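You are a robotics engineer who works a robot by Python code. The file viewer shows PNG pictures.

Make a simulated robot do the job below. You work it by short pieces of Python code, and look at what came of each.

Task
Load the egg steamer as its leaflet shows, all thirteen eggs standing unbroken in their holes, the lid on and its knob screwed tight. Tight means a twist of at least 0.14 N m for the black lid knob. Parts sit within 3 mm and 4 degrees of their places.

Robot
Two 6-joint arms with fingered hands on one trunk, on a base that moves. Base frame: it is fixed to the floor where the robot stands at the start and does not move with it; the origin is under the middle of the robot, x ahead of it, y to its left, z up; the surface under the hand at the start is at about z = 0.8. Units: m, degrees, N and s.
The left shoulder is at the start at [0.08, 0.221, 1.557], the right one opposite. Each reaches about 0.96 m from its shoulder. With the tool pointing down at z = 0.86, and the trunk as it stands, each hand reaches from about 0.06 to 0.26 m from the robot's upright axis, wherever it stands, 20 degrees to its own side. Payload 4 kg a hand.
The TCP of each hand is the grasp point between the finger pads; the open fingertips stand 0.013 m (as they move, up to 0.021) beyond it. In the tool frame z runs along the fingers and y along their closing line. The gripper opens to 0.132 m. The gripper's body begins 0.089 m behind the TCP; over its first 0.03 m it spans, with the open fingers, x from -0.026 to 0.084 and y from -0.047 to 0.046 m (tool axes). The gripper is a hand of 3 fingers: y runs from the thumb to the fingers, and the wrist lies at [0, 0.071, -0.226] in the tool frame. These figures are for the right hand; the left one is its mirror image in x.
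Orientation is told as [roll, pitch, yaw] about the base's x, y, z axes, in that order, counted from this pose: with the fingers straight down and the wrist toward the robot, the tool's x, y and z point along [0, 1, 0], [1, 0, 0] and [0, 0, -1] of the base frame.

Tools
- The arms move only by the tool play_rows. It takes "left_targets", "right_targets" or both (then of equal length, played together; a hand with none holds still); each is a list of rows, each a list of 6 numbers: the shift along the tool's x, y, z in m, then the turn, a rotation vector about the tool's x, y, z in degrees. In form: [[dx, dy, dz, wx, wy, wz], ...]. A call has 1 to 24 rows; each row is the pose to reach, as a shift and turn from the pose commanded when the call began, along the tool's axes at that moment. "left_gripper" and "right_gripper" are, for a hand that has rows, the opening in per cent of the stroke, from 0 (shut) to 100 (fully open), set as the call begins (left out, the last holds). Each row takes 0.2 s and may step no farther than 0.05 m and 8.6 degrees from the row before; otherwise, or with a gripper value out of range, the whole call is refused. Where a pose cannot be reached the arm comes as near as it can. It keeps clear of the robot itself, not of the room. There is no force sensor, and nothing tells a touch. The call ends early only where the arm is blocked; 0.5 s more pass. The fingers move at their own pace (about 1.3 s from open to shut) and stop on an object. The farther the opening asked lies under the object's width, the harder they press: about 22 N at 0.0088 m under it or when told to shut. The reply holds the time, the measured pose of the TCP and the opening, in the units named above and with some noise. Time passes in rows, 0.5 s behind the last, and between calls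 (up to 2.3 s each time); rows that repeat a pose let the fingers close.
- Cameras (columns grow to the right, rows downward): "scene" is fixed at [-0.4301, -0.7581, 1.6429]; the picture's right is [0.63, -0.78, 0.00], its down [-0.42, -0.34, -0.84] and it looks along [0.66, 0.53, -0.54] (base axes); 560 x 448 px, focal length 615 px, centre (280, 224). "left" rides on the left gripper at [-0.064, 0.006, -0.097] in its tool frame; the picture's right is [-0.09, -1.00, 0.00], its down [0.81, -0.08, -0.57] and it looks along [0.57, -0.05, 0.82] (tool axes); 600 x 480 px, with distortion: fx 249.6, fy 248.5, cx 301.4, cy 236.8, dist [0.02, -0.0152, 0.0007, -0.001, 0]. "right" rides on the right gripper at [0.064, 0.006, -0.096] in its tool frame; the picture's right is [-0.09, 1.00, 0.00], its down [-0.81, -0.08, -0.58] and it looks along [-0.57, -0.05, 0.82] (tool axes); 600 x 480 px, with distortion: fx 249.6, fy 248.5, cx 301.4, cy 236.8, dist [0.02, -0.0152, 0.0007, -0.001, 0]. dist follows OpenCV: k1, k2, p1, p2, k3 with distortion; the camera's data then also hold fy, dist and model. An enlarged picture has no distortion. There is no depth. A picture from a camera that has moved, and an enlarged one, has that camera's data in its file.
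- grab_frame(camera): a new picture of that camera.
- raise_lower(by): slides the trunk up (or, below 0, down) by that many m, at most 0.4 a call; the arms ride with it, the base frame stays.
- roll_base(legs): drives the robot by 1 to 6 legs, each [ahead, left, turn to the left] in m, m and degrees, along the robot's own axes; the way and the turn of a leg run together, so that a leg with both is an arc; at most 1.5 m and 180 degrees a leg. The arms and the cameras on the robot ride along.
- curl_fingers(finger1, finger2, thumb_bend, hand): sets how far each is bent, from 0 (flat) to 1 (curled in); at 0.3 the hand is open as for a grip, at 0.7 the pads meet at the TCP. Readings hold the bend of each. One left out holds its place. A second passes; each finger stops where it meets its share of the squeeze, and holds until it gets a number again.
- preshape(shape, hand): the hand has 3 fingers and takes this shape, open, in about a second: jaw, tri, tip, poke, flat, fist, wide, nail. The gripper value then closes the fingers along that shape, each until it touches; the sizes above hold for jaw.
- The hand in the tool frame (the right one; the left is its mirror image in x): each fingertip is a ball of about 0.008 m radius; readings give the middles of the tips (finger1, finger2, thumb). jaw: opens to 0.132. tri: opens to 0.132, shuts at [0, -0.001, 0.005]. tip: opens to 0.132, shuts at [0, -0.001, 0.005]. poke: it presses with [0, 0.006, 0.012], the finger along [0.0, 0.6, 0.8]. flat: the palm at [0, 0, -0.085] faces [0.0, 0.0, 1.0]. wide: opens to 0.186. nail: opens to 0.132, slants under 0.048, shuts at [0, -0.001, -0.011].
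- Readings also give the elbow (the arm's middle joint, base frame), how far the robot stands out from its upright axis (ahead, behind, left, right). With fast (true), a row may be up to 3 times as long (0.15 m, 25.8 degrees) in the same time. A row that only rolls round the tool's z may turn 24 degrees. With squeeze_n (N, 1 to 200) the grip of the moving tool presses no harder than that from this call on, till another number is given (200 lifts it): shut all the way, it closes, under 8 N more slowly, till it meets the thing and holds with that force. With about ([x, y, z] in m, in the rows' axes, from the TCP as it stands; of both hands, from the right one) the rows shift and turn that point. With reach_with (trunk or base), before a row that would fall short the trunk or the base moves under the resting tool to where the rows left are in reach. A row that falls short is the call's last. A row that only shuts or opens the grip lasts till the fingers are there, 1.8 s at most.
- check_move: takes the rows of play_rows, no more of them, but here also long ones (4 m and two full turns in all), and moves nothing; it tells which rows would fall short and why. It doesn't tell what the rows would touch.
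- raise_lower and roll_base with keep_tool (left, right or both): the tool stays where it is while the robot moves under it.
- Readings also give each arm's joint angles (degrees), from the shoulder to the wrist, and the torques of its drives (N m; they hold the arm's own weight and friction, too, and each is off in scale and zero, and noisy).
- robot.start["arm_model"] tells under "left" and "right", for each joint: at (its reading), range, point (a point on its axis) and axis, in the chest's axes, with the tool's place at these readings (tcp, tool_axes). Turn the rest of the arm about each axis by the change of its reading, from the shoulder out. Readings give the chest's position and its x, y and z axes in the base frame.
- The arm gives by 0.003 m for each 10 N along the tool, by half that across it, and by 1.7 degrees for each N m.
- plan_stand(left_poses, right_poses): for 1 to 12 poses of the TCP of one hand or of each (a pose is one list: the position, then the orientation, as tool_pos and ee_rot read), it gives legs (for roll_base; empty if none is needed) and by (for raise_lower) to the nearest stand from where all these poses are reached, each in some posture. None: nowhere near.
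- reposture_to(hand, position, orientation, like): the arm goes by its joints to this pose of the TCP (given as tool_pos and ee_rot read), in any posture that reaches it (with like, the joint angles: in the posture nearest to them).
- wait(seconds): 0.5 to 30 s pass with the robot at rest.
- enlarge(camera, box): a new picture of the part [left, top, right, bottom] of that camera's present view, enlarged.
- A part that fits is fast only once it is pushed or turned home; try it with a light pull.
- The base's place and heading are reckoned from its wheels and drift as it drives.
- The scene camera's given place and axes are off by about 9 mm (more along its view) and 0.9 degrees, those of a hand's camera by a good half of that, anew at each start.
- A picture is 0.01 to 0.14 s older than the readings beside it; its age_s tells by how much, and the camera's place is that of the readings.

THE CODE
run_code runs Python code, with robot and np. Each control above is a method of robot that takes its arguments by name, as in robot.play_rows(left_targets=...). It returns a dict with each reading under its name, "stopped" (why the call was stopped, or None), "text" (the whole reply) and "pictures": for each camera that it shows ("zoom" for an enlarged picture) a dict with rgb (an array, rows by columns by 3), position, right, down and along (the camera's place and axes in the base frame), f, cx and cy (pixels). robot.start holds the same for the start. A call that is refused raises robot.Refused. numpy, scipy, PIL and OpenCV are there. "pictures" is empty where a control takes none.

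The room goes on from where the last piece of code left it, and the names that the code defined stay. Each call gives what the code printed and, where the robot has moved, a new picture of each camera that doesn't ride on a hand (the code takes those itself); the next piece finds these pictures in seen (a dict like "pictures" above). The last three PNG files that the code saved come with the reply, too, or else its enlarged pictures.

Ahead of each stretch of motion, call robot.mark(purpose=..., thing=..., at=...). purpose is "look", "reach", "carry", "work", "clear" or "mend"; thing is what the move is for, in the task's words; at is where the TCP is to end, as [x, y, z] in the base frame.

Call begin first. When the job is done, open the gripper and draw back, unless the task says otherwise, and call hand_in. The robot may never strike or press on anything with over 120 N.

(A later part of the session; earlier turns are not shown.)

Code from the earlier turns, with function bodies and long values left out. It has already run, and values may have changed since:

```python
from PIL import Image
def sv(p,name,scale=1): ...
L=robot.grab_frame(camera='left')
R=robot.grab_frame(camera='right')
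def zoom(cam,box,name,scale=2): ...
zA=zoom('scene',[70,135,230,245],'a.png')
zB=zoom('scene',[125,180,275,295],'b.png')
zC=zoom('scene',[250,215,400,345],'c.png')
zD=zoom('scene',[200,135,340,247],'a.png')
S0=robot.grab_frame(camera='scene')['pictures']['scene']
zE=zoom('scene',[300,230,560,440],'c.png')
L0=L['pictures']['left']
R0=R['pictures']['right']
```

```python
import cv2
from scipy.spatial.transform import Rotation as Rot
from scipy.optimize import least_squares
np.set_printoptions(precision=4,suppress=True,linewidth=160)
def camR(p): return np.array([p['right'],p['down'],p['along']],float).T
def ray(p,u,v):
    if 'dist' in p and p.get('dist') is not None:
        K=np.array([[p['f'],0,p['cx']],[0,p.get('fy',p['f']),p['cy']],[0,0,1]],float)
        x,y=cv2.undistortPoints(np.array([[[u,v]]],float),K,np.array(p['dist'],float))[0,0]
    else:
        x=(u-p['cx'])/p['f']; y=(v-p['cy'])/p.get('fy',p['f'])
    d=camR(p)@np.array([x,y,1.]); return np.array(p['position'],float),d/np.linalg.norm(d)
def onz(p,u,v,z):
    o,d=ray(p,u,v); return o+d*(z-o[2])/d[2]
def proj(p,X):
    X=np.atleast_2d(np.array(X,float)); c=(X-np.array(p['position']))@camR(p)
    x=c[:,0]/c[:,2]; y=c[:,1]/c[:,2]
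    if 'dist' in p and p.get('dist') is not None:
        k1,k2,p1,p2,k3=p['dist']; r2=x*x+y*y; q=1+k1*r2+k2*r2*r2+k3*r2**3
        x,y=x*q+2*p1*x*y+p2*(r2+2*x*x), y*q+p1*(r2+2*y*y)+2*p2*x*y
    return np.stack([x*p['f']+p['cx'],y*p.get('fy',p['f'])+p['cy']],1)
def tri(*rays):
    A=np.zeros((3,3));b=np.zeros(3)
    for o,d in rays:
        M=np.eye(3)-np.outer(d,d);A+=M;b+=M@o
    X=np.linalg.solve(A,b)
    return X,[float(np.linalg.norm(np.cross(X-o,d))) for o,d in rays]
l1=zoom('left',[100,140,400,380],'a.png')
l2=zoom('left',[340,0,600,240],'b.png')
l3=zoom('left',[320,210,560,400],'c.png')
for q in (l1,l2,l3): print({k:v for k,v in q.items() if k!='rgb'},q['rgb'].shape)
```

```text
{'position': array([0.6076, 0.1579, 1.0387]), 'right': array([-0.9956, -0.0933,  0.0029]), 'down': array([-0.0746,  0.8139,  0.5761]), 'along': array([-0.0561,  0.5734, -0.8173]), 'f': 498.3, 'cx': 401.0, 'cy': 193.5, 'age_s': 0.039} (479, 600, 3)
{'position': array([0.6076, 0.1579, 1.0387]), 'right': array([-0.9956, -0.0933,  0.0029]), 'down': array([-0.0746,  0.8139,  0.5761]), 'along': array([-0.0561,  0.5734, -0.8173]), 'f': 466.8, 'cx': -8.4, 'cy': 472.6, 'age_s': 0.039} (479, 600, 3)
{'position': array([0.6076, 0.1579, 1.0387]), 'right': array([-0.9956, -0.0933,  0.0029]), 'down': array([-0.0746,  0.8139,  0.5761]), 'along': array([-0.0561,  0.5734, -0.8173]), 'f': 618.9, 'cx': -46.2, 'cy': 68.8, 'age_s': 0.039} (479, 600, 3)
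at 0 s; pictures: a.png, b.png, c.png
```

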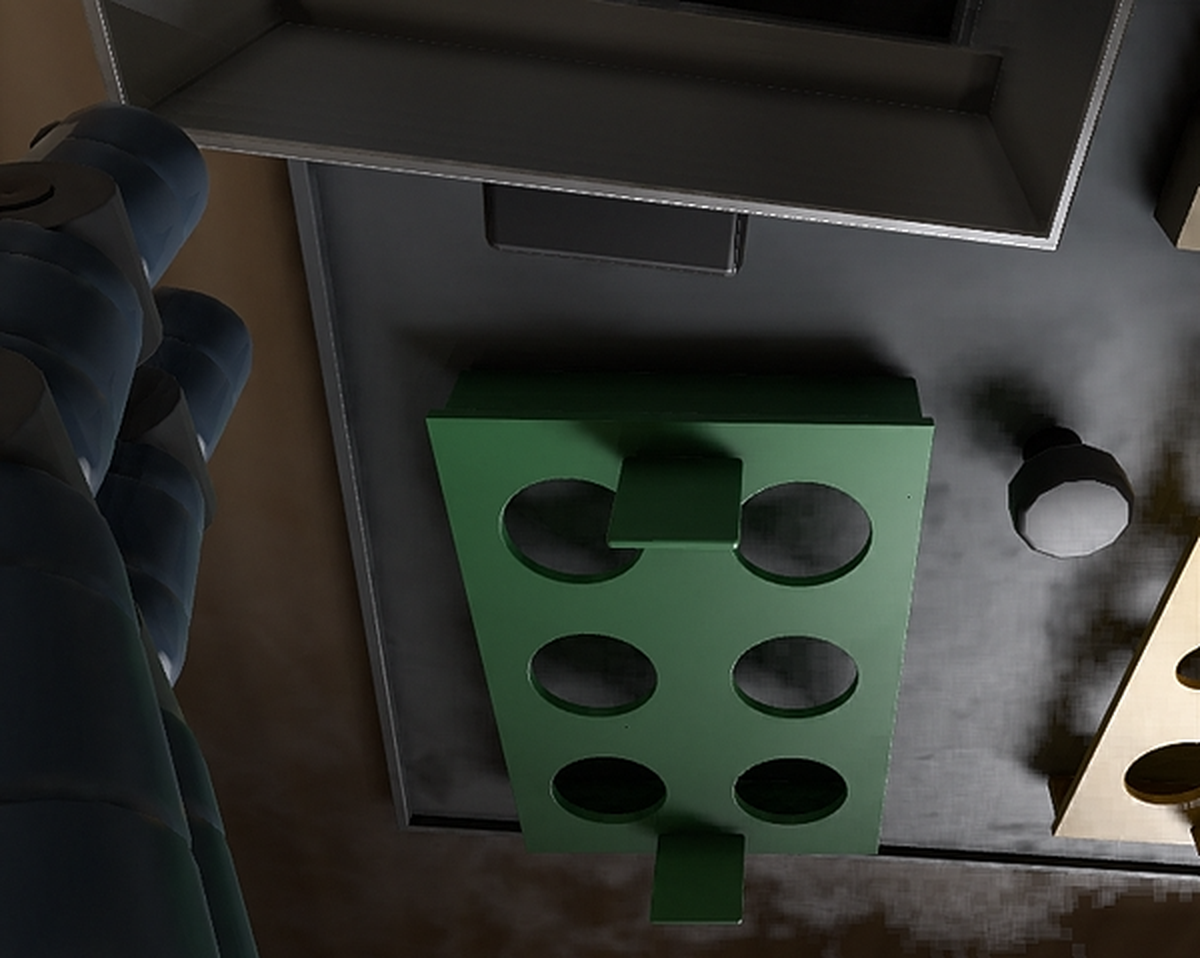

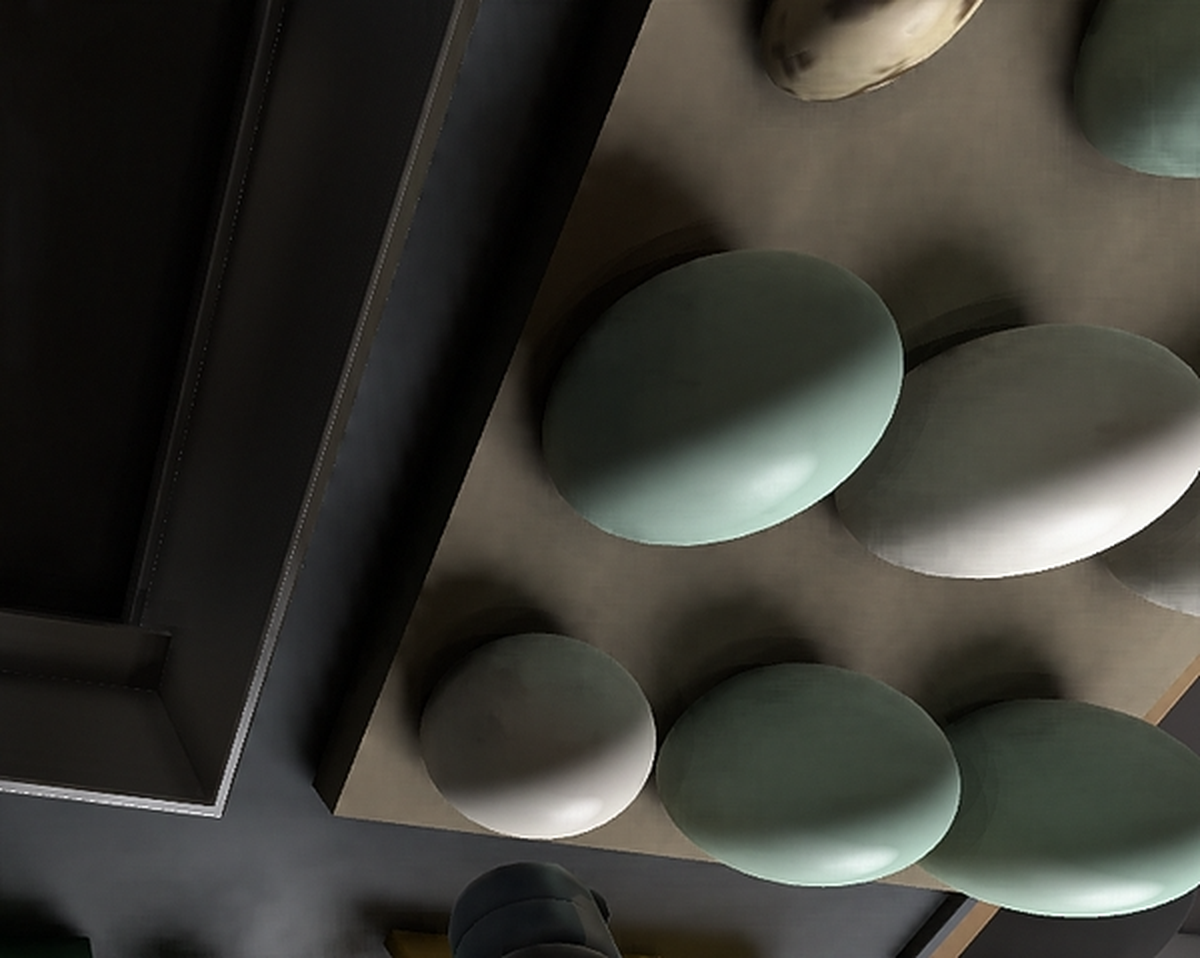

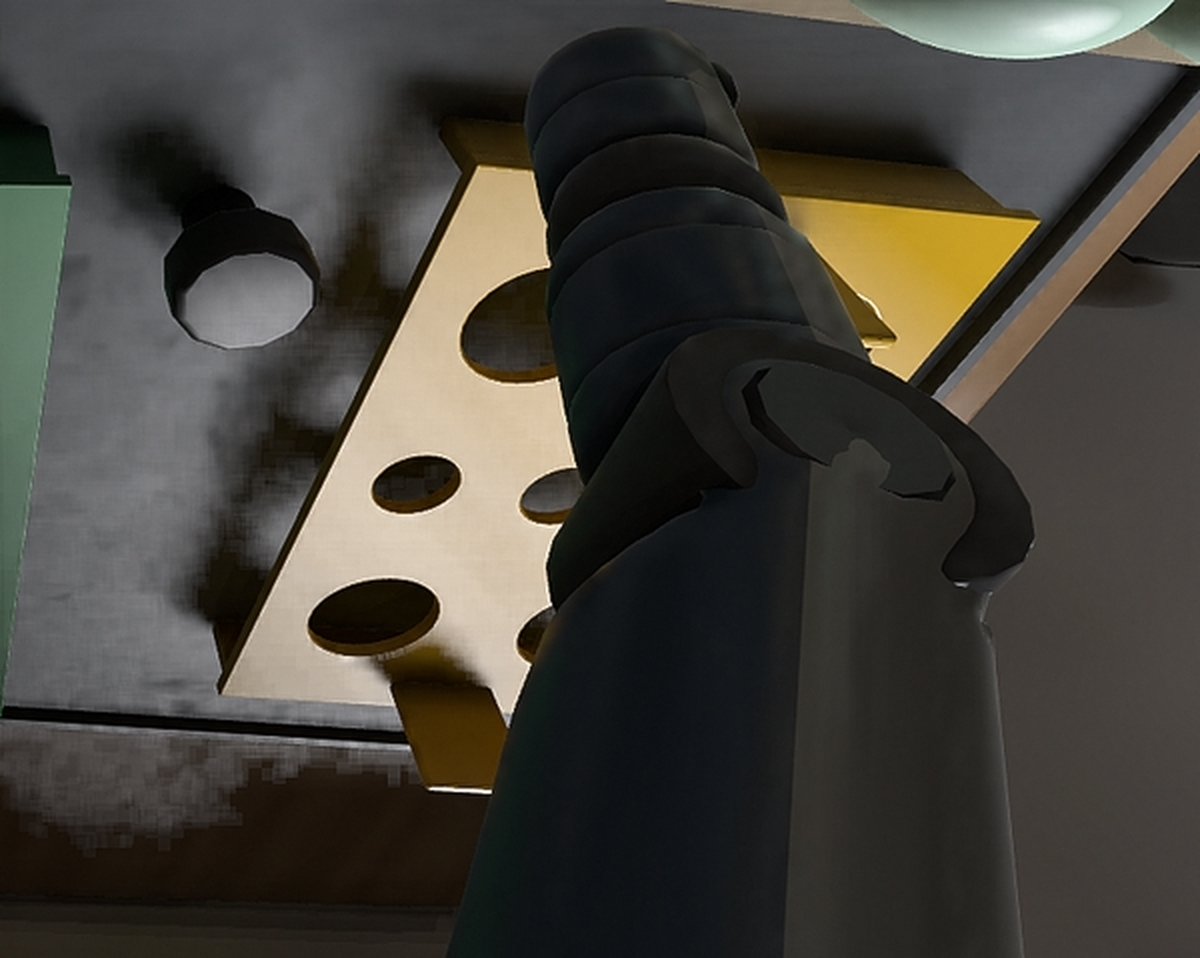

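```python
r1=zoom('right',[0,0,300,240],'a.png')
r2=zoom('right',[280,0,580,240],'b.png')
r3=zoom('right',[100,230,400,470],'c.png')
for q in (r1,r2,r3): print({k:v for k,v in q.items() if k!='rgb'},q['rgb'].shape)
```

```text
{'position': array([ 0.5911, -0.0286,  1.0388]), 'right': array([ 0.9957, -0.0922, -0.0009]), 'down': array([-0.0749, -0.8149,  0.5747]), 'along': array([-0.0537, -0.5722, -0.8183]), 'f': 469.8, 'cx': 599.3, 'cy': 472.6, 'age_s': 0.036} (479, 600, 3)
{'position': array([ 0.5911, -0.0286,  1.0388]), 'right': array([ 0.9957, -0.0922, -0.0009]), 'down': array([-0.0749, -0.8149,  0.5747]), 'along': array([-0.0537, -0.5722, -0.8183]), 'f': 475.0, 'cx': 43.3, 'cy': 472.6, 'age_s': 0.036} (479, 600, 3)
{'position': array([ 0.5911, -0.0286,  1.0388]), 'right': array([ 0.9957, -0.0922, -0.0009]), 'down': array([-0.0749, -0.8149,  0.5747]), 'along': array([-0.0537, -0.5722, -0.8183]), 'f': 495.0, 'cx': 402.0, 'cy': 13.6, 'age_s': 0.036} (479, 600, 3)
at 0 s; pictures: a.png, b.png, c.png
```

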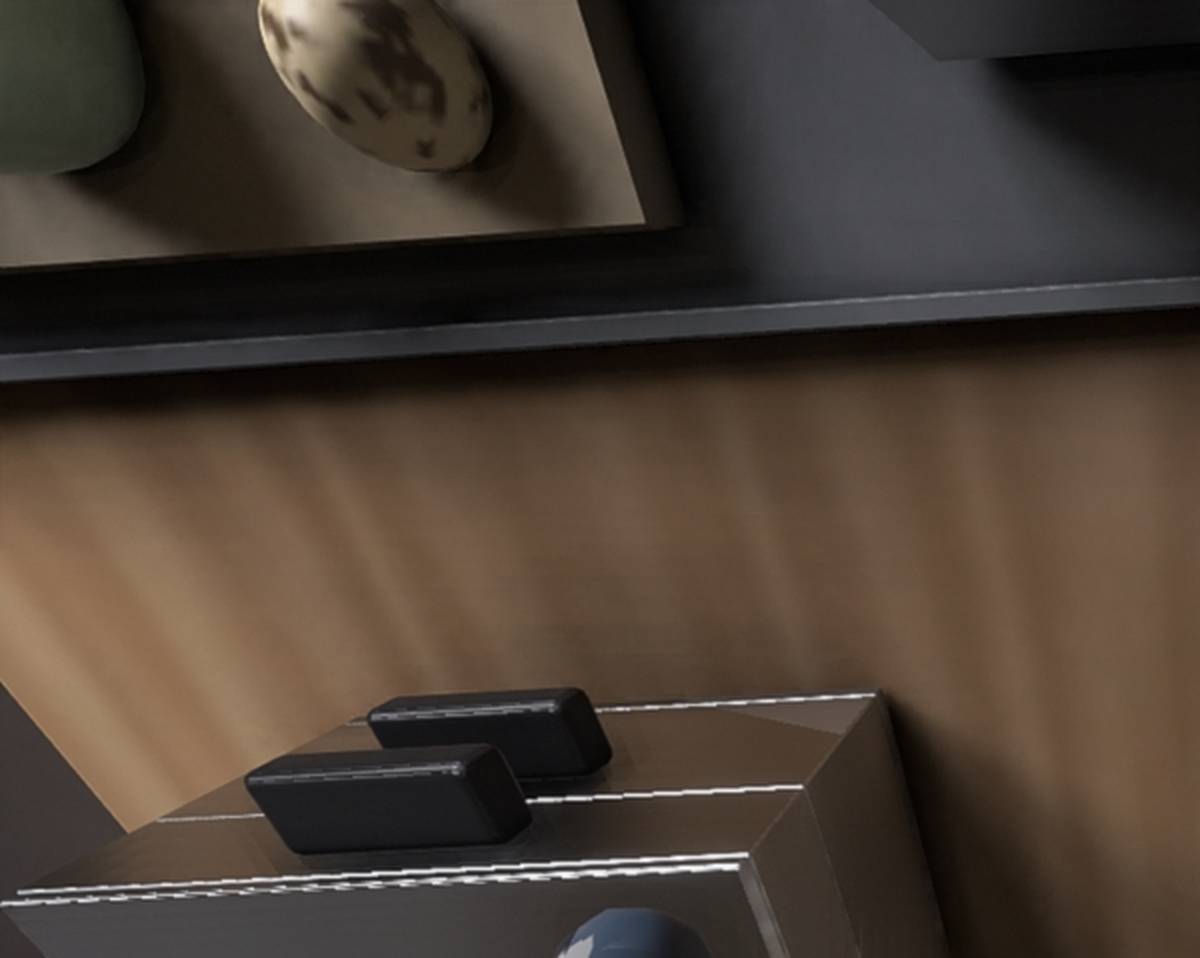

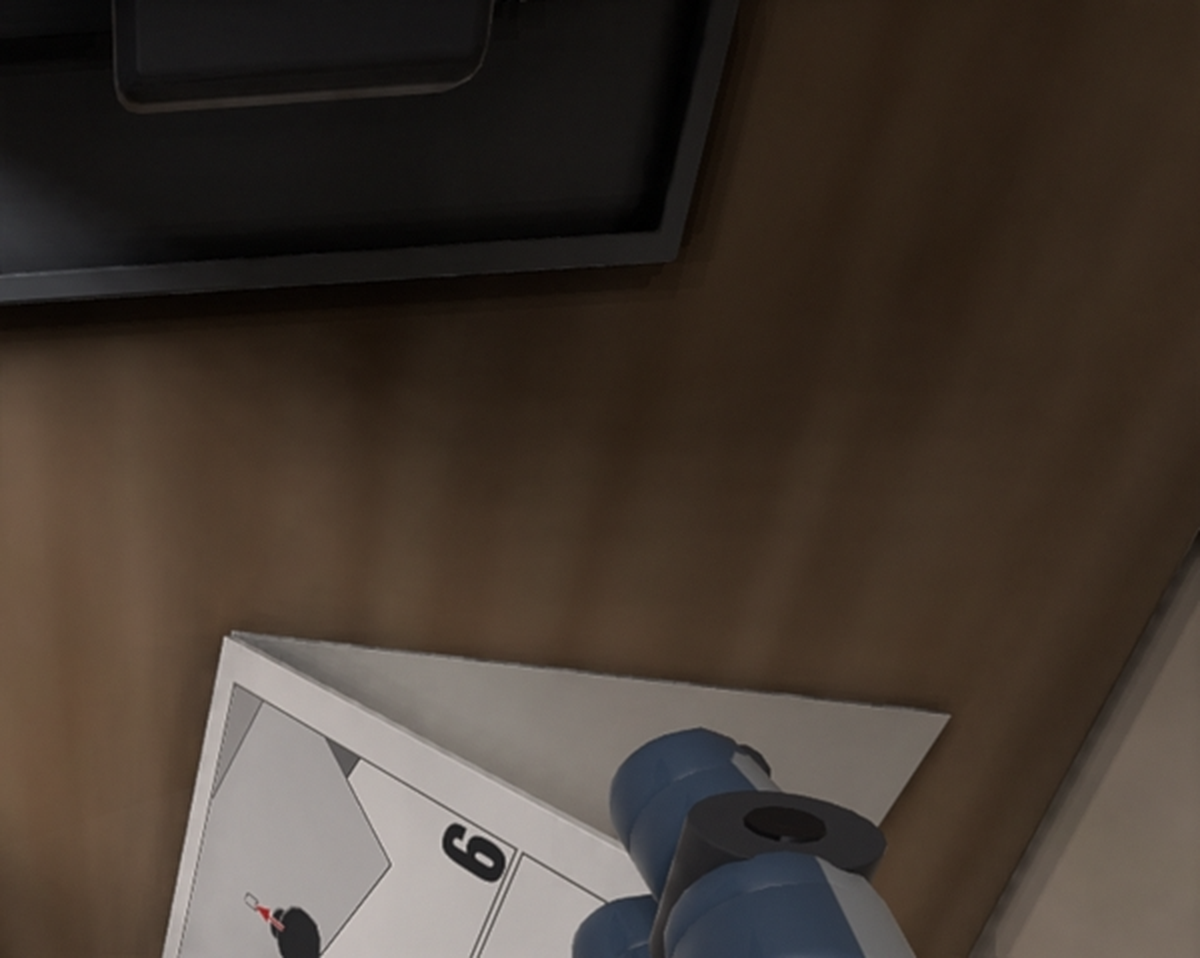

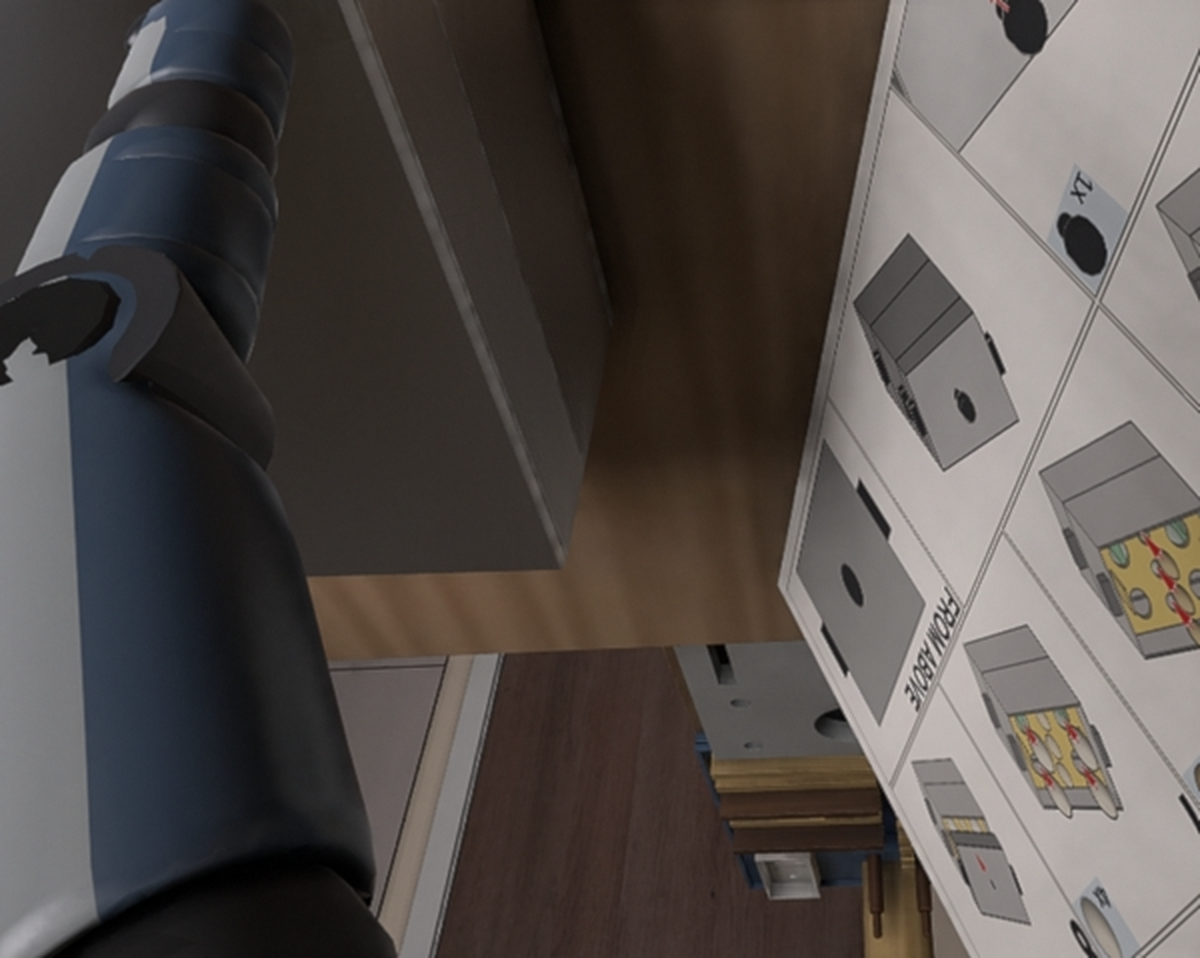

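```python
OBS=[] # (name, cam, pic, u, v)
def ob(name,cam,p,U,V,s=2,w=1.0): OBS.append((name,cam,{k:v for k,v in p.items() if k!='rgb'},U/s,V/s,w))
pairs=[('g00',zA,850,417,'left',l1,934,427),('g01',zA,471,281,'left',l1,877,855),('g11',zA,692,160,'left',l1,527,851),('g10',zA,1067,283,'left',l1,427,417),
('gt0',zA,570,167,'left',l1,742,922),('gt1',zA,626,142,'left',l1,651,921),
('gh02',zA,599,272,'left',l1,790,790),('gh12',zA,708,212,'left',l1,608,789),('gh01',zA,713,311,'left',l1,795,676),('gh11',zA,819,250,'left',l1,593,674),('gh00',zA,830,353,'left',l1,804,533),
('knob',zA,722,433,'left',l1,1072,519),('t01',zD,115,302,'left',l1,1057,250),('m11',zA,755,148,'left',l1,400,828),
('y11',zA,359,357,'left',l3,222,695),('y10',zA,705,525,'left',l3,476,166),('y00',zA,421,673,'left',l3,1040,220),
('c10',zB,1075,461,'right',r1,645,223),('l11',zC,422,92,'right',r1,748,862),('l10',zC,985,347,'right',r3,563,567),('l01',zC,132,288,'right',r1,0,905),
('m10',zD,1029,601,'right',r2,675,263),('f1',zC,606,152,'right',r2,226,636),('f0',zE,773,412,'right',r3,779,585),('tb00',zD,622,760,'right',r1,940,59)]
for n,p,u,v,c,q,u2,v2 in pairs:
    ob(n,'scene',p,u,v); ob(n,c,q,u2,v2)
    X,e=tri(ray(p,u/2,v/2),ray(q,u2/2,v2/2)); print(n,X,np.round(e[0]*2000,1))
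```

```text
g00 [0.5537 0.3231 0.836 ] 22.8
g01 [0.5419 0.5394 0.8289] 17.3
g11 [0.6834 0.562  0.8225] 19.3
g10 [0.6811 0.3256 0.8438] 24.3
gt0 [0.5953 0.5352 0.8604] 18.7
gt1 [0.6288 0.5392 0.8588] 17.5
gh02 [0.5797 0.5023 0.8283] 20.7
gh12 [0.6483 0.5117 0.826 ] 21.1
gh01 [0.5828 0.4347 0.831 ] 22.8
gh11 [0.6502 0.4432 0.8288] 23.7
gh00 [0.5847 0.3665 0.8348] 24.0
knob [0.5107 0.35   0.8376] 21.5
t01 [0.5564 0.2345 0.9046] 21.9
m11 [0.747  0.5937 0.7961] 17.8
y11 [0.4726 0.5243 0.827 ] 19.0
y10 [0.4672 0.3123 0.8314] 21.8
y00 [0.3351 0.3158 0.8302] 20.9
c10 [ 0.4907 -0.0012  0.8363] 22.9
l11 [ 0.5033 -0.0929  0.9022] 18.2
l10 [ 0.4973 -0.2969  0.9   ] 6.6
l01 [ 0.3616 -0.0912  0.8986] 20.9
m10 [ 0.6828 -0.0311  0.8438] 13.7
f1 [ 0.611  -0.0915  0.8245] 14.0
f0 [ 0.5357 -0.4908  0.8155] 2.8
tb00 [0.5451 0.0159 0.8282] 23.1
at 0 s; pictures: none, as the robot has not moved
```

```python
R0m=np.array([[0,1,0],[1,0,0],[0,0,-1.]]).T  # columns tool x,y,z
def toolR(rpy): return Rot.from_euler('xyz',rpy,degrees=True).as_matrix()@R0m
CAL={'scene':np.zeros(6),'left':np.zeros(6),'right':np.zeros(6)}
def fix(p,cam,cal=None):
    c=(cal or CAL)[cam]; Rm=camR(p); q=dict(p)
    q['position']=np.array(p['position'])+Rm@c[:3]
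    R2=Rm@Rot.from_rotvec(c[3:]).as_matrix()
    q['right'],q['down'],q['along']=R2[:,0],R2[:,1],R2[:,2]; return q
KNOWN={}   # name -> (xyz, sigma)
CONS=[]    # functions of points dict -> residual list
def bundle(verbose=True):
    names=sorted({o[0] for o in OBS}); cams=['scene','left','right']
    X0=[]
    for n in names:
        rs=[ray(fix(o[2],o[1]),o[3],o[4]) for o in OBS if o[0]==n]
        if n in KNOWN: X0.append(np.array(KNOWN[n][0]))
        elif len(rs)>1: X0.append(tri(*rs)[0])
        else:
            o_,d_=rs[0]; X0.append(o_+d_*(0.85-o_[2])/d_[2])
    x0=np.concatenate([CAL[c] for c in cams]+X0)
    def un(x): return {c:x[6*i:6*i+6] for i,c in enumerate(cams)},{n:x[18+3*i:21+3*i] for i,n in enumerate(names)}
    def res(x):
        cal,P=un(x); r=[]
        for n,c,p,u,v,w in OBS:
            q=fix(p,c,cal); e=proj(q,P[n])[0]-[u,v]
            dist=np.linalg.norm(P[n]-q['position'])
            sig=np.hypot(0.8,(0.0004 if c!='scene' else 0.0002)/dist*p['f'])
            r+=list(e*w/sig)
        for c in cams:
            s=1 if c=='scene' else 0.6
            r+=list(cal[c][:3]/(np.array([0.005,0.005,0.008])*s))+list(cal[c][3:]/(np.radians(0.55)*s))
        for n,(X,s) in KNOWN.items():
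            if n in P: r+=list((P[n]-X)/s)
        for f in CONS: r+=list(f(P))
        return np.array(r)
    s=least_squares(res,x0,loss='soft_l1',f_scale=2,x_scale=0.001)
    cal,P=un(s.x)
    for c in cams: CAL[c]=cal[c].copy()
    if verbose:
        cov=np.linalg.pinv(s.jac.T@s.jac); sd=np.sqrt(np.diag(cov))
        for i,c in enumerate(cams): print(c,np.round(cal[c][:3]*1000,1),np.round(np.degrees(cal[c][3:]),2),'sd',np.round(sd[6*i:6*i+3]*1000,1),np.round(np.degrees(sd[6*i+3:6*i+6]),2))
        rr=res(s.x)
        for i,n in enumerate(names): print(n,P[n],'sd',np.round(sd[18+3*i:21+3*i]*1000,1),[ (o[1][0],round(float(np.hypot(*rr[2*j:2*j+2])),1)) for j,o in enumerate(OBS) if o[0]==n])
    return P
def samez(*ns,s=0.0004): return lambda P:[(P[n][2]-P[ns[0]][2])/s for n in ns[1:]]
CONS=[samez('g00','g01','g11','g10','gh02','gh12','gh01','gh11','gh00'),samez('y11','y10','y00'),samez('l11','l10','l01'),samez('m11','m10'),samez('f0','f1'),samez('gt0','gt1')]
P=bundle()
st=robot.start
for h in ('left','right'):
    T=np.array(st[h+'_tool_pos'])+np.array(st[h+'_fingertips'])@toolR(st[h+'_ee_rot']).T
    print(h,T, proj(fix(zD,'scene'),T)*2)
```

```text
scene [1.3 4.9 0.4] [-0.27  0.64  0.4 ] sd [4.1 4.2 7.8] [0.14 0.16 0.17]
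left [ 0.5  0.1 -6.1] [0.28 0.51 0.04] sd [2.6 2.5 3.8] [0.23 0.28 0.2 ]
right [ 0.5 -2.  -2.4] [0.2  0.03 0.15] sd [2.5 2.8 2.7] [0.15 0.23 0.19]
c10 [ 0.4942 -0.0065  0.8271] sd [2.5 2.5 3.5] [('s', 0.0), ('r', 0.0)]
f0 [ 0.5347 -0.508   0.8054] sd [3.1 3.8 3.6] [('s', 0.1), ('r', 0.3)]
f1 [ 0.6196 -0.0998  0.8054] sd [2.7 2.6 3.6] [('s', 0.5), ('r', 0.4)]
g00 [0.5554 0.3078 0.8362] sd [2.6 3.4 3.7] [('s', 0.5), ('l', 0.2)]
g01 [0.542  0.5088 0.8362] sd [3.  4.4 3.7] [('s', 1.3), ('l', 1.3)]
g10 [0.6867 0.3165 0.8362] sd [2.9 3.5 3.7] [('s', 0.4), ('l', 0.2)]
g11 [0.6729 0.5185 0.8362] sd [3.3 4.6 3.7] [('s', 0.1), ('l', 0.2)]
gh00 [0.5857 0.3487 0.8363] sd [2.7 3.6 3.7] [('s', 1.0), ('l', 0.6)]
gh01 [0.5824 0.4107 0.8362] sd [2.9 3.9 3.7] [('s', 0.7), ('l', 0.6)]
gh02 [0.5782 0.4723 0.8361] sd [3.  4.2 3.7] [('s', 0.4), ('l', 0.5)]
gh11 [0.6462 0.4154 0.8362] sd [3.  3.9 3.7] [('s', 0.8), ('l', 0.8)]
gh12 [0.6424 0.4767 0.8362] sd [3.1 4.3 3.7] [('s', 0.5), ('l', 0.4)]
gt0 [0.5924 0.4999 0.8689] sd [3.  4.4 3.6] [('s', 0.6), ('l', 0.5)]
gt1 [0.6232 0.5006 0.8689] sd [3.1 4.4 3.6] [('s', 0.4), ('l', 0.3)]
knob [0.5128 0.3332 0.8393] sd [2.7 3.5 3.7] [('s', 0.7), ('l', 0.6)]
l01 [ 0.3619 -0.0978  0.892 ] sd [2.7 2.5 3.2] [('s', 0.6), ('r', 0.4)]
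l10 [ 0.4938 -0.3139  0.8918] sd [2.6 3.  3.2] [('s', 0.1), ('r', 0.2)]
l11 [ 0.5031 -0.1024  0.8919] sd [2.4 2.5 3.2] [('s', 0.4), ('r', 0.3)]
m10 [ 0.7048 -0.0331  0.8153] sd [2.9 2.7 3.7] [('s', 0.4), ('r', 0.3)]
m11 [0.7287 0.541  0.8153] sd [3.7 4.9 3.8] [('s', 1.6), ('l', 1.0)]
t01 [0.5585 0.2227 0.9012] sd [2.5 3.1 3.5] [('s', 0.7), ('l', 0.6)]
tb00 [0.5503 0.0115 0.8166] sd [2.5 2.6 3.6] [('s', 0.1), ('r', 0.0)]
y00 [0.3386 0.3009 0.8321] sd [3.  3.5 3.6] [('s', 0.5), ('l', 0.6)]
y10 [0.4695 0.2974 0.8322] sd [2.7 3.4 3.6] [('s', 0.3), ('l', 0.1)]
y11 [0.4753 0.4985 0.8322] sd [3.  4.4 3.6] [('s', 0.5), ('l', 0.5)]
left [[0.6752 0.2095 0.9367]
 [0.6757 0.2324 0.9364]
 [0.5263 0.2208 0.9376]] [[381.2867  85.084 ]
 [329.5422  66.8717]
 [ 40.3328 237.5681]]
right [[ 0.6598 -0.0797  0.9371]
 [ 0.66   -0.1035  0.9366]
 [ 0.5113 -0.0917  0.9381]] [[1092.4409  363.3128]
 [1160.613   388.6327]
 [ 829.1948  578.7749]]
at 0 s; pictures: none, as the robot has not moved
```

```python
from PIL import ImageDraw
def draw(p,cam,pts,name,scale=2,rad=None,lines=None,gain=1.0):
    q=fix(p,cam); rgb=np.asarray(p['rgb']).astype(float)
    if gain!=1: rgb=255*(rgb/255)**(1/gain)
    im=Image.fromarray(rgb.astype(np.uint8)).resize((int(rgb.shape[1]*scale),int(rgb.shape[0]*scale)),Image.LANCZOS); d=ImageDraw.Draw(im)
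    for X in pts:
        u,v=proj(q,X)[0]*scale; d.line([u-4,v,u+4,v],fill='red'); d.line([u,v-4,u,v+4],fill='red')
        if rad:
            r=rad/((np.array(X)-q['position'])@q['along'])*p['f']*scale; d.ellipse([u-r,v-r,u+r,v+r],outline='red')
    for Ln in (lines or []):
        Ln=np.array(Ln); Ln=np.concatenate([np.linspace(a,b,6) for a,b in zip(Ln[:-1],Ln[1:])])
        Ln=Ln[(Ln-q['position'])@q['along']>0.01]
        if len(Ln)>1: d.line([tuple(x) for x in proj(q,Ln)*scale],fill=(255,0,255))
    im.save(name)
def tips(r,h): return np.array(r[h+'_tool_pos'])+np.array(r[h+'_fingertips'])@toolR(r[h+'_ee_rot']).T
zF=robot.enlarge(camera='scene',box=[185,105,275,177])['pictures']['zoom']
zG=robot.enlarge(camera='scene',box=[280,150,370,222])['pictures']['zoom']
draw(zF,'scene',tips(st,'left'),'a.png',rad=0.008,gain=1.5)
draw(zG,'scene',tips(st,'right'),'b.png',rad=0.008,gain=1.5)
draw(L0,'left',tips(st,'left'),'c.png',rad=0.008,gain=1.5)
```

```text
at 0 s; pictures: a.png, b.png, c.png
```

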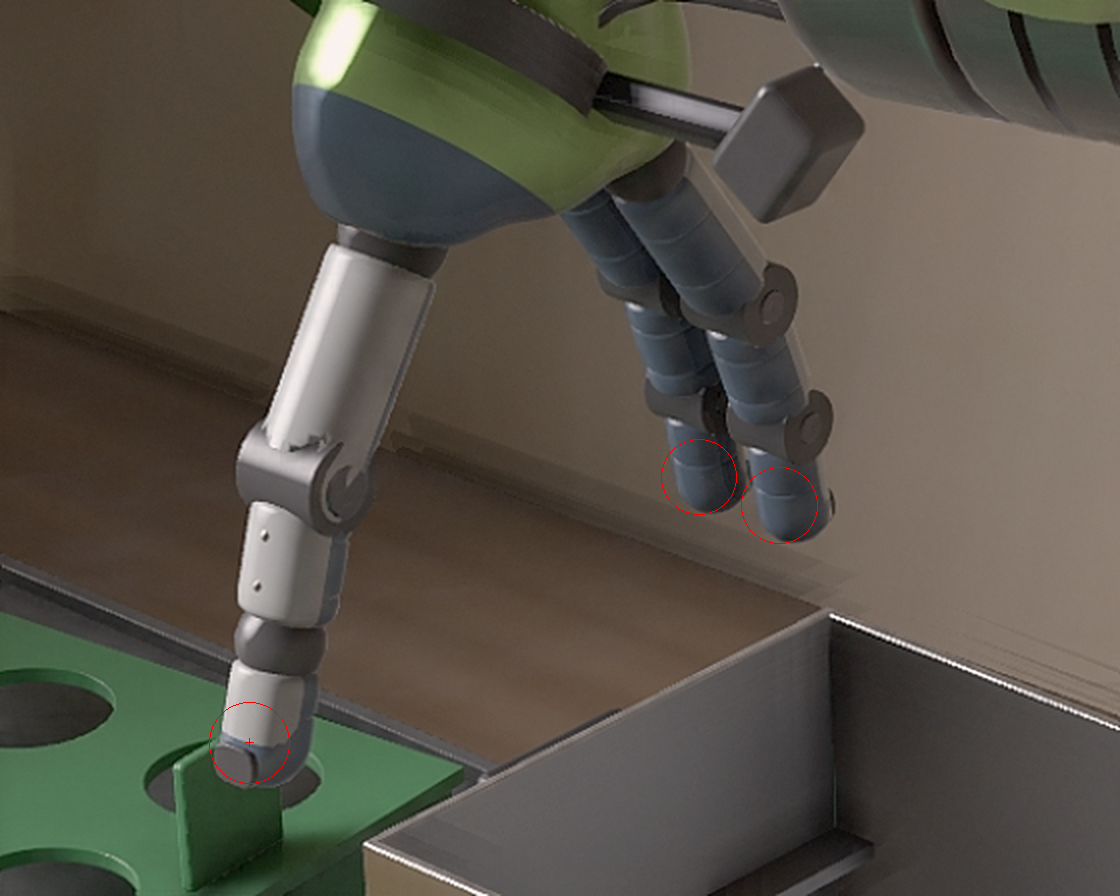

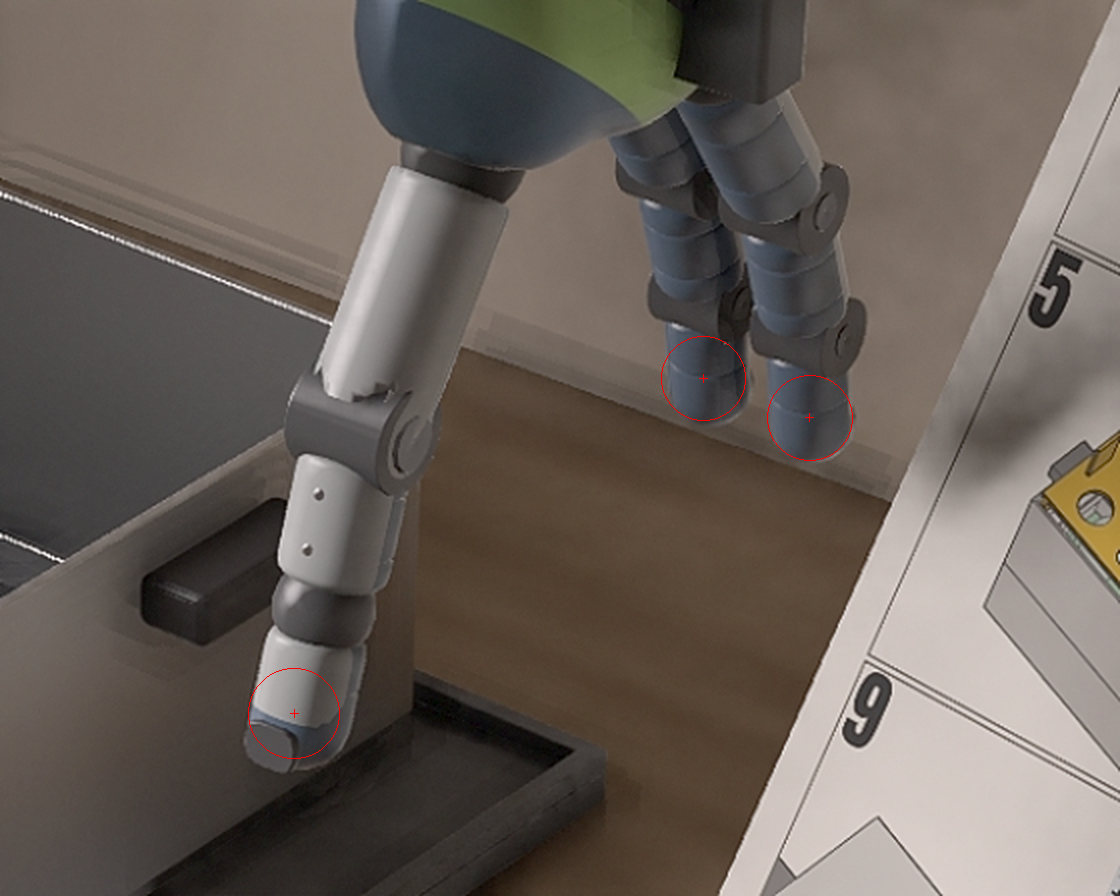

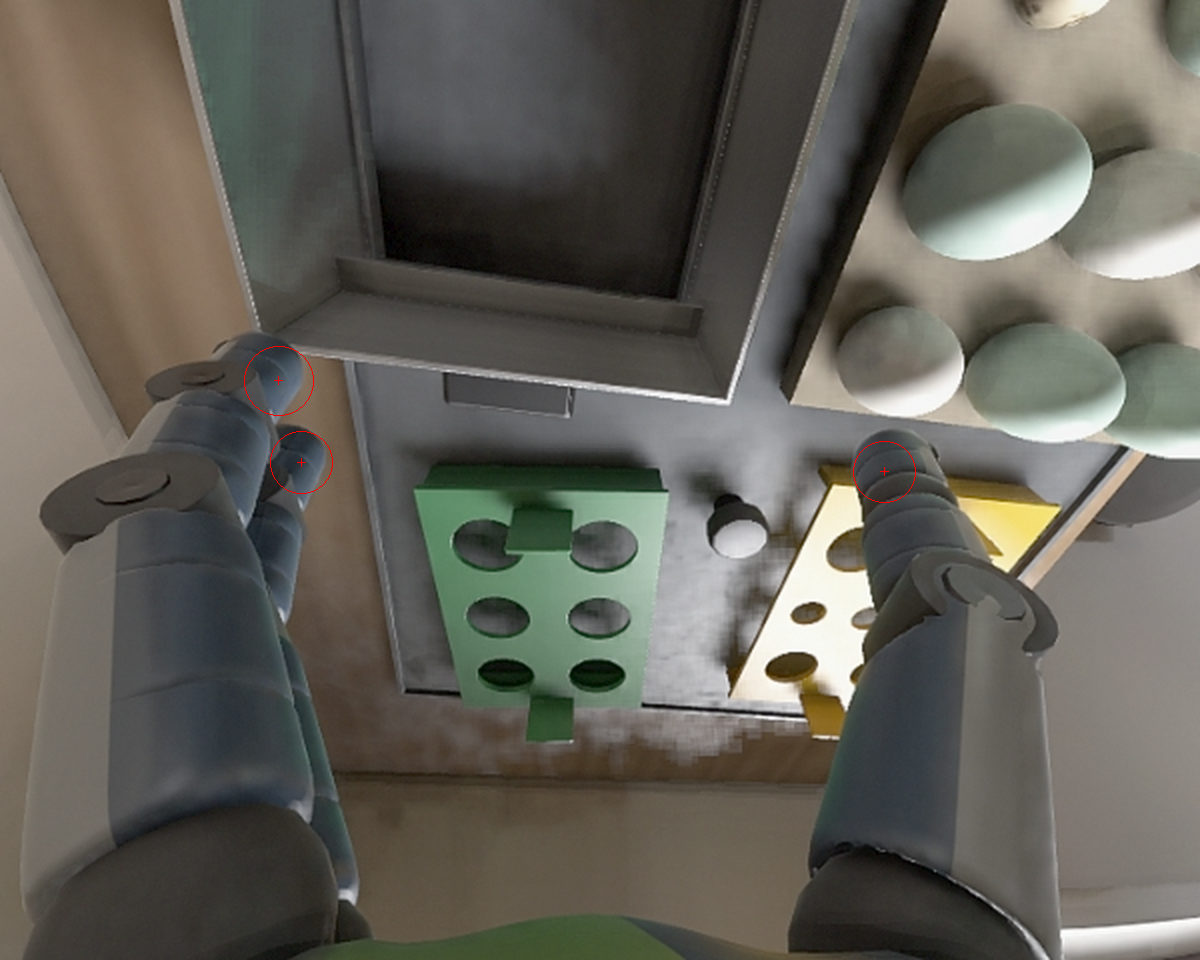

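```python
la=robot.enlarge(camera='left',box=[95,155,215,251])['pictures']['zoom']
lb=robot.enlarge(camera='left',box=[400,195,500,275])['pictures']['zoom']
ra=robot.enlarge(camera='right',box=[400,165,520,261])['pictures']['zoom']
rb=robot.enlarge(camera='right',box=[100,210,200,290])['pictures']['zoom']
def two(p1,p2,name,g=1.6):
    a=np.concatenate([p1['rgb'],p2['rgb']],1).astype(float); a=255*(a/255)**(1/g); Image.fromarray(a.astype(np.uint8)).save(name)
two(la,lb,'a.png'); two(ra,rb,'b.png'); print(la['rgb'].shape)
```

```text
(479, 600, 3)
at 0 s; pictures: a.png, b.png
```

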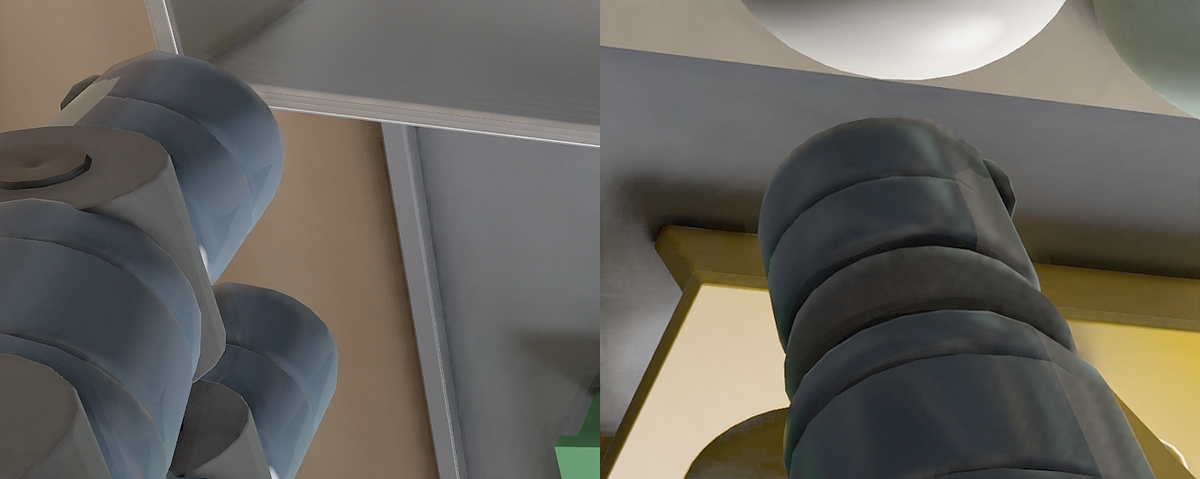

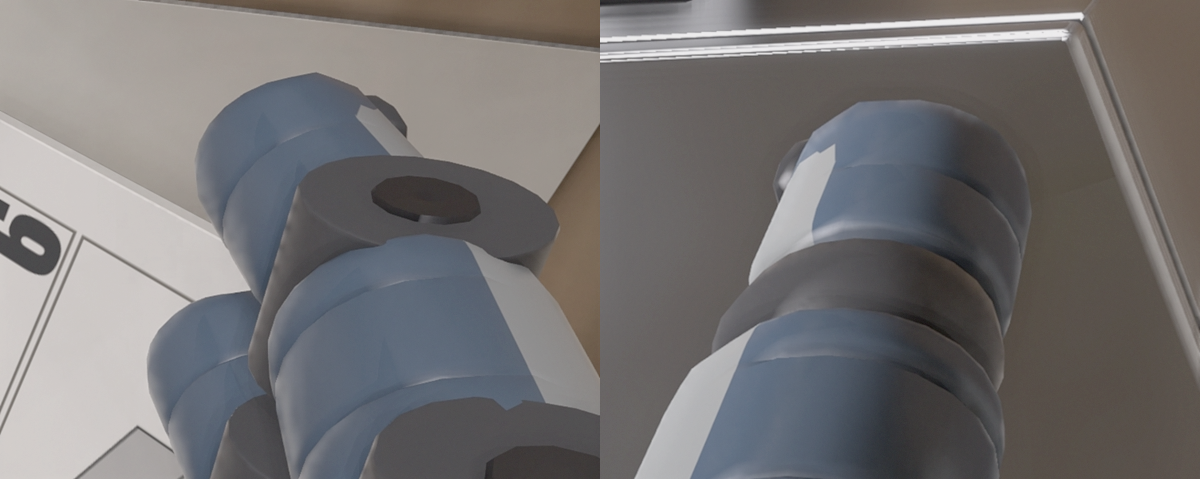

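```python
TAN=[] # (cam,pic,u,v,center,radius,sigma)
nomR=np.array([[0.012,0.074,0.005],[-0.012,0.074,0.005],[0,-0.075,0.004]]); nomL=nomR*[-1,1,1]
TL=np.array(st['left_tool_pos'])+((nomL+np.array(st['left_fingertips']))/2)@toolR(st['left_ee_rot']).T
TR=np.array(st['right_tool_pos'])+((nomR+np.array(st['right_fingertips']))/2)@toolR(st['right_ee_rot']).T
def nop(p): return {k:v for k,v in p.items() if k!='rgb'}
for cam,p,C,r,pts in [('left',la,TL[0],0.008,[(160,52),(210,63),(255,90),(279,124),(284,160),(274,198)]),('left',la,TL[1],0.008,[(228,283),(275,290),(312,310),(334,340),(338,370)]),
 ('left',lb,TL[2],0.009,[(158,225),(170,180),(205,143),(250,122),(300,117),(350,130)]),
 ('right',ra,TR[0],0.008,[(316,73),(270,82),(225,108),(200,140),(196,170),(203,205)]),('right',ra,TR[1],0.008,[(245,292),(205,299),(168,322),(149,355),(150,390)]),
 ('right',rb,TR[2],0.009,[(260,102),(315,100),(370,116),(412,150),(431,205)])]:
    for u,v in pts: TAN.append((cam,nop(p),u,v,C,r,0.0012))
for n,p,u,v,C in [('Lf1',zF,792,506,TL[0]),('Lf2',zF,711,478,TL[1]),('Lt',zF,263,742,TL[2]),('Rf2',zG,812,419,TR[1]),('Rf1',zG,707,383,TR[0]),('Rt',zG,301,720,TR[2])]:
    ob(n,'scene',p,u,v,w=0.5); KNOWN[n]=(C,0.001)
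CALCONS=[]
def bundle(verbose=True,show=None):
    names=sorted({o[0] for o in OBS}); cams=['scene','left','right']
    X0=[]
    for n in names:
        rs=[ray(fix(o[2],o[1]),o[3],o[4]) for o in OBS if o[0]==n]
        if n in KNOWN: X0.append(np.array(KNOWN[n][0]))
        elif len(rs)>1: X0.append(tri(*rs)[0])
        else:
            o_,d_=rs[0]; X0.append(o_+d_*(0.85-o_[2])/d_[2])
    x0=np.concatenate([CAL[c] for c in cams]+X0)
    def un(x): return {c:x[6*i:6*i+6] for i,c in enumerate(cams)},{n:x[18+3*i:21+3*i] for i,n in enumerate(names)}
    def res(x):
        cal,P=un(x); r=[]; cache={}
        def fx(p,c):
            k=(c,tuple(p['position']),tuple(p['along']),p['f'],p['cx'],p['cy'])
            if k not in cache: cache[k]=fix(p,c,cal)
            return cache[k]
        for n,c,p,u,v,w in OBS:
            q=fx(p,c); e=proj(q,P[n])[0]-[u,v]
            dist=np.linalg.norm(P[n]-q['position'])
            sig=np.hypot(0.8,(0.0004 if c!='scene' else 0.0002)/dist*p['f'])
            r+=list(e*w/sig)
        for c,p,u,v,C,rad,s in TAN:
            o,d=ray(fx(p,c),u,v); r.append((np.linalg.norm(np.cross(C-o,d))-rad)/s)
        for c in cams:
            s=1 if c=='scene' else 0.6
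            r+=list(cal[c][:3]/(np.array([0.005,0.005,0.008])*s))+list(cal[c][3:]/(np.radians(0.55)*s))
        for n,(X,s) in KNOWN.items():
            if n in P: r+=list((P[n]-X)/s)
        for f in CONS: r+=list(f(P))
        return np.array(r)
    s=least_squares(res,x0,loss='soft_l1',f_scale=2,x_scale=0.001,max_nfev=25)
    cal,P=un(s.x)
    for c in cams: CAL[c]=cal[c].copy()
    if verbose:
        cov=np.linalg.pinv(s.jac.T@s.jac); sd=np.sqrt(np.diag(cov))
        for i,c in enumerate(cams): print(c,np.round(cal[c][:3]*1000,1),np.round(np.degrees(cal[c][3:]),2),'sd',np.round(sd[6*i:6*i+3]*1000,1),np.round(np.degrees(sd[6*i+3:6*i+6]),2))
        rr=res(s.x)
        for i,n in enumerate(names):
            if show is None or any(n.startswith(a) for a in show): print(n,P[n],'sd',np.round(sd[18+3*i:21+3*i]*1000,1),[ (o[1][0],round(float(np.hypot(*rr[2*j:2*j+2])),1)) for j,o in enumerate(OBS) if o[0]==n])
        if show is None: print('tan',np.round(rr[2*len(OBS):2*len(OBS)+len(TAN)],1))
    return P
P=bundle()
```

```text
scene [ 2.8  2.4 -6.4] [-0.37  0.52  0.29] sd [3.4 3.  4.4] [0.12 0.13 0.11]
left [ 1.2  1.5 -1.9] [0.05 0.5  0.03] sd [0.9 0.5 0.9] [0.16 0.25 0.15]
right [ 1.2 -3.5 -4. ] [0.24 0.12 0.01] sd [0.8 0.5 0.6] [0.14 0.22 0.15]
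Lf1 [0.6752 0.2095 0.9369] sd [0.8 0.8 0.8] [('s', 0.1)]
Lf2 [0.6756 0.2327 0.9365] sd [0.9 0.8 0.8] [('s', 0.2)]
Lt [0.5263 0.221  0.9379] sd [0.8 0.8 0.8] [('s', 0.1)]
Rf1 [ 0.6594 -0.0796  0.937 ] sd [0.9 0.8 0.8] [('s', 0.3)]
Rf2 [ 0.6596 -0.1033  0.9371] sd [0.9 0.8 0.8] [('s', 0.3)]
Rt [ 0.5108 -0.0921  0.9379] sd [0.8 0.8 0.8] [('s', 0.3)]
c10 [ 0.4942 -0.0044  0.8259] sd [0.6 0.7 1. ] [('s', 0.1), ('r', 0.1)]
f0 [ 0.5367 -0.5088  0.8042] sd [1.5 1.8 1.1] [('s', 0.3), ('r', 0.3)]
f1 [ 0.6208 -0.0979  0.8041] sd [0.8 0.7 1.1] [('s', 0.5), ('r', 0.4)]
g00 [0.5545 0.3116 0.8348] sd [0.8 1.1 1. ] [('s', 0.4), ('l', 0.2)]
g01 [0.5407 0.5136 0.8348] sd [1.2 1.9 1.1] [('s', 1.6), ('l', 1.2)]
g10 [0.6855 0.3201 0.835 ] sd [1.  1.2 1.1] [('s', 1.1), ('l', 0.6)]
g11 [0.6718 0.5232 0.8348] sd [1.5 2.1 1.1] [('s', 0.2), ('l', 0.3)]
gh00 [0.5847 0.3525 0.8349] sd [0.9 1.2 1. ] [('s', 1.1), ('l', 0.6)]
gh01 [0.5813 0.4148 0.8348] sd [1.  1.5 1.1] [('s', 0.8), ('l', 0.7)]
gh02 [0.577  0.4768 0.8347] sd [1.2 1.8 1.1] [('s', 0.5), ('l', 0.7)]
gh11 [0.6451 0.4194 0.8348] sd [1.1 1.6 1.1] [('s', 0.9), ('l', 0.9)]
gh12 [0.6412 0.4811 0.8348] sd [1.3 1.9 1.1] [('s', 0.5), ('l', 0.4)]
gt0 [0.5912 0.5048 0.8674] sd [1.2 2.  1.1] [('s', 0.8), ('l', 0.7)]
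gt1 [0.6222 0.5054 0.8674] sd [1.3 2.  1.1] [('s', 0.2), ('l', 0.2)]
knob [0.5119 0.3371 0.8378] sd [0.9 1.2 1.1] [('s', 0.6), ('l', 0.6)]
l01 [ 0.3615 -0.0967  0.8915] sd [1.1 0.8 0.8] [('s', 0.7), ('r', 0.4)]
l10 [ 0.495  -0.3136  0.8913] sd [1.  1.2 0.8] [('s', 0.1), ('r', 0.1)]
l11 [ 0.5035 -0.101   0.8913] sd [0.7 0.7 0.8] [('s', 0.5), ('r', 0.3)]
m10 [ 0.7066 -0.0305  0.8136] sd [1.1 0.7 1.3] [('s', 0.6), ('r', 0.4)]
m11 [0.7278 0.5461 0.8136] sd [2.  2.6 1.3] [('s', 1.7), ('l', 1.1)]
t01 [0.5579 0.226  0.9004] sd [0.7 0.8 0.9] [('s', 0.7), ('l', 0.6)]
tb00 [0.5507 0.0139 0.8152] sd [0.6 0.7 1.1] [('s', 0.2), ('r', 0.1)]
y00 [0.3376 0.3052 0.8301] sd [1.3 1.3 1.1] [('s', 0.5), ('l', 0.7)]
y10 [0.4686 0.3015 0.8304] sd [0.9 1.1 1. ] [('s', 0.3), ('l', 0.2)]
y11 [0.4739 0.5036 0.8304] sd [1.2 1.8 1.1] [('s', 0.5), ('l', 0.7)]
tan [ 0.  -0.2 -0.2 -0.2 -0.3 -0.1  0.3 -0.1 -0.1 -0.1 -0.3 -0.1 -0.1 -0.1  0.   0.2  0.4 -0.1 -0.2 -0.   0.3  0.2  0.3  0.2  0.1  0.1  0.1  0.   0.3 -0.  -0.1
  0.1  0.2]
at 0 s; pictures: none, as the robot has not moved
```

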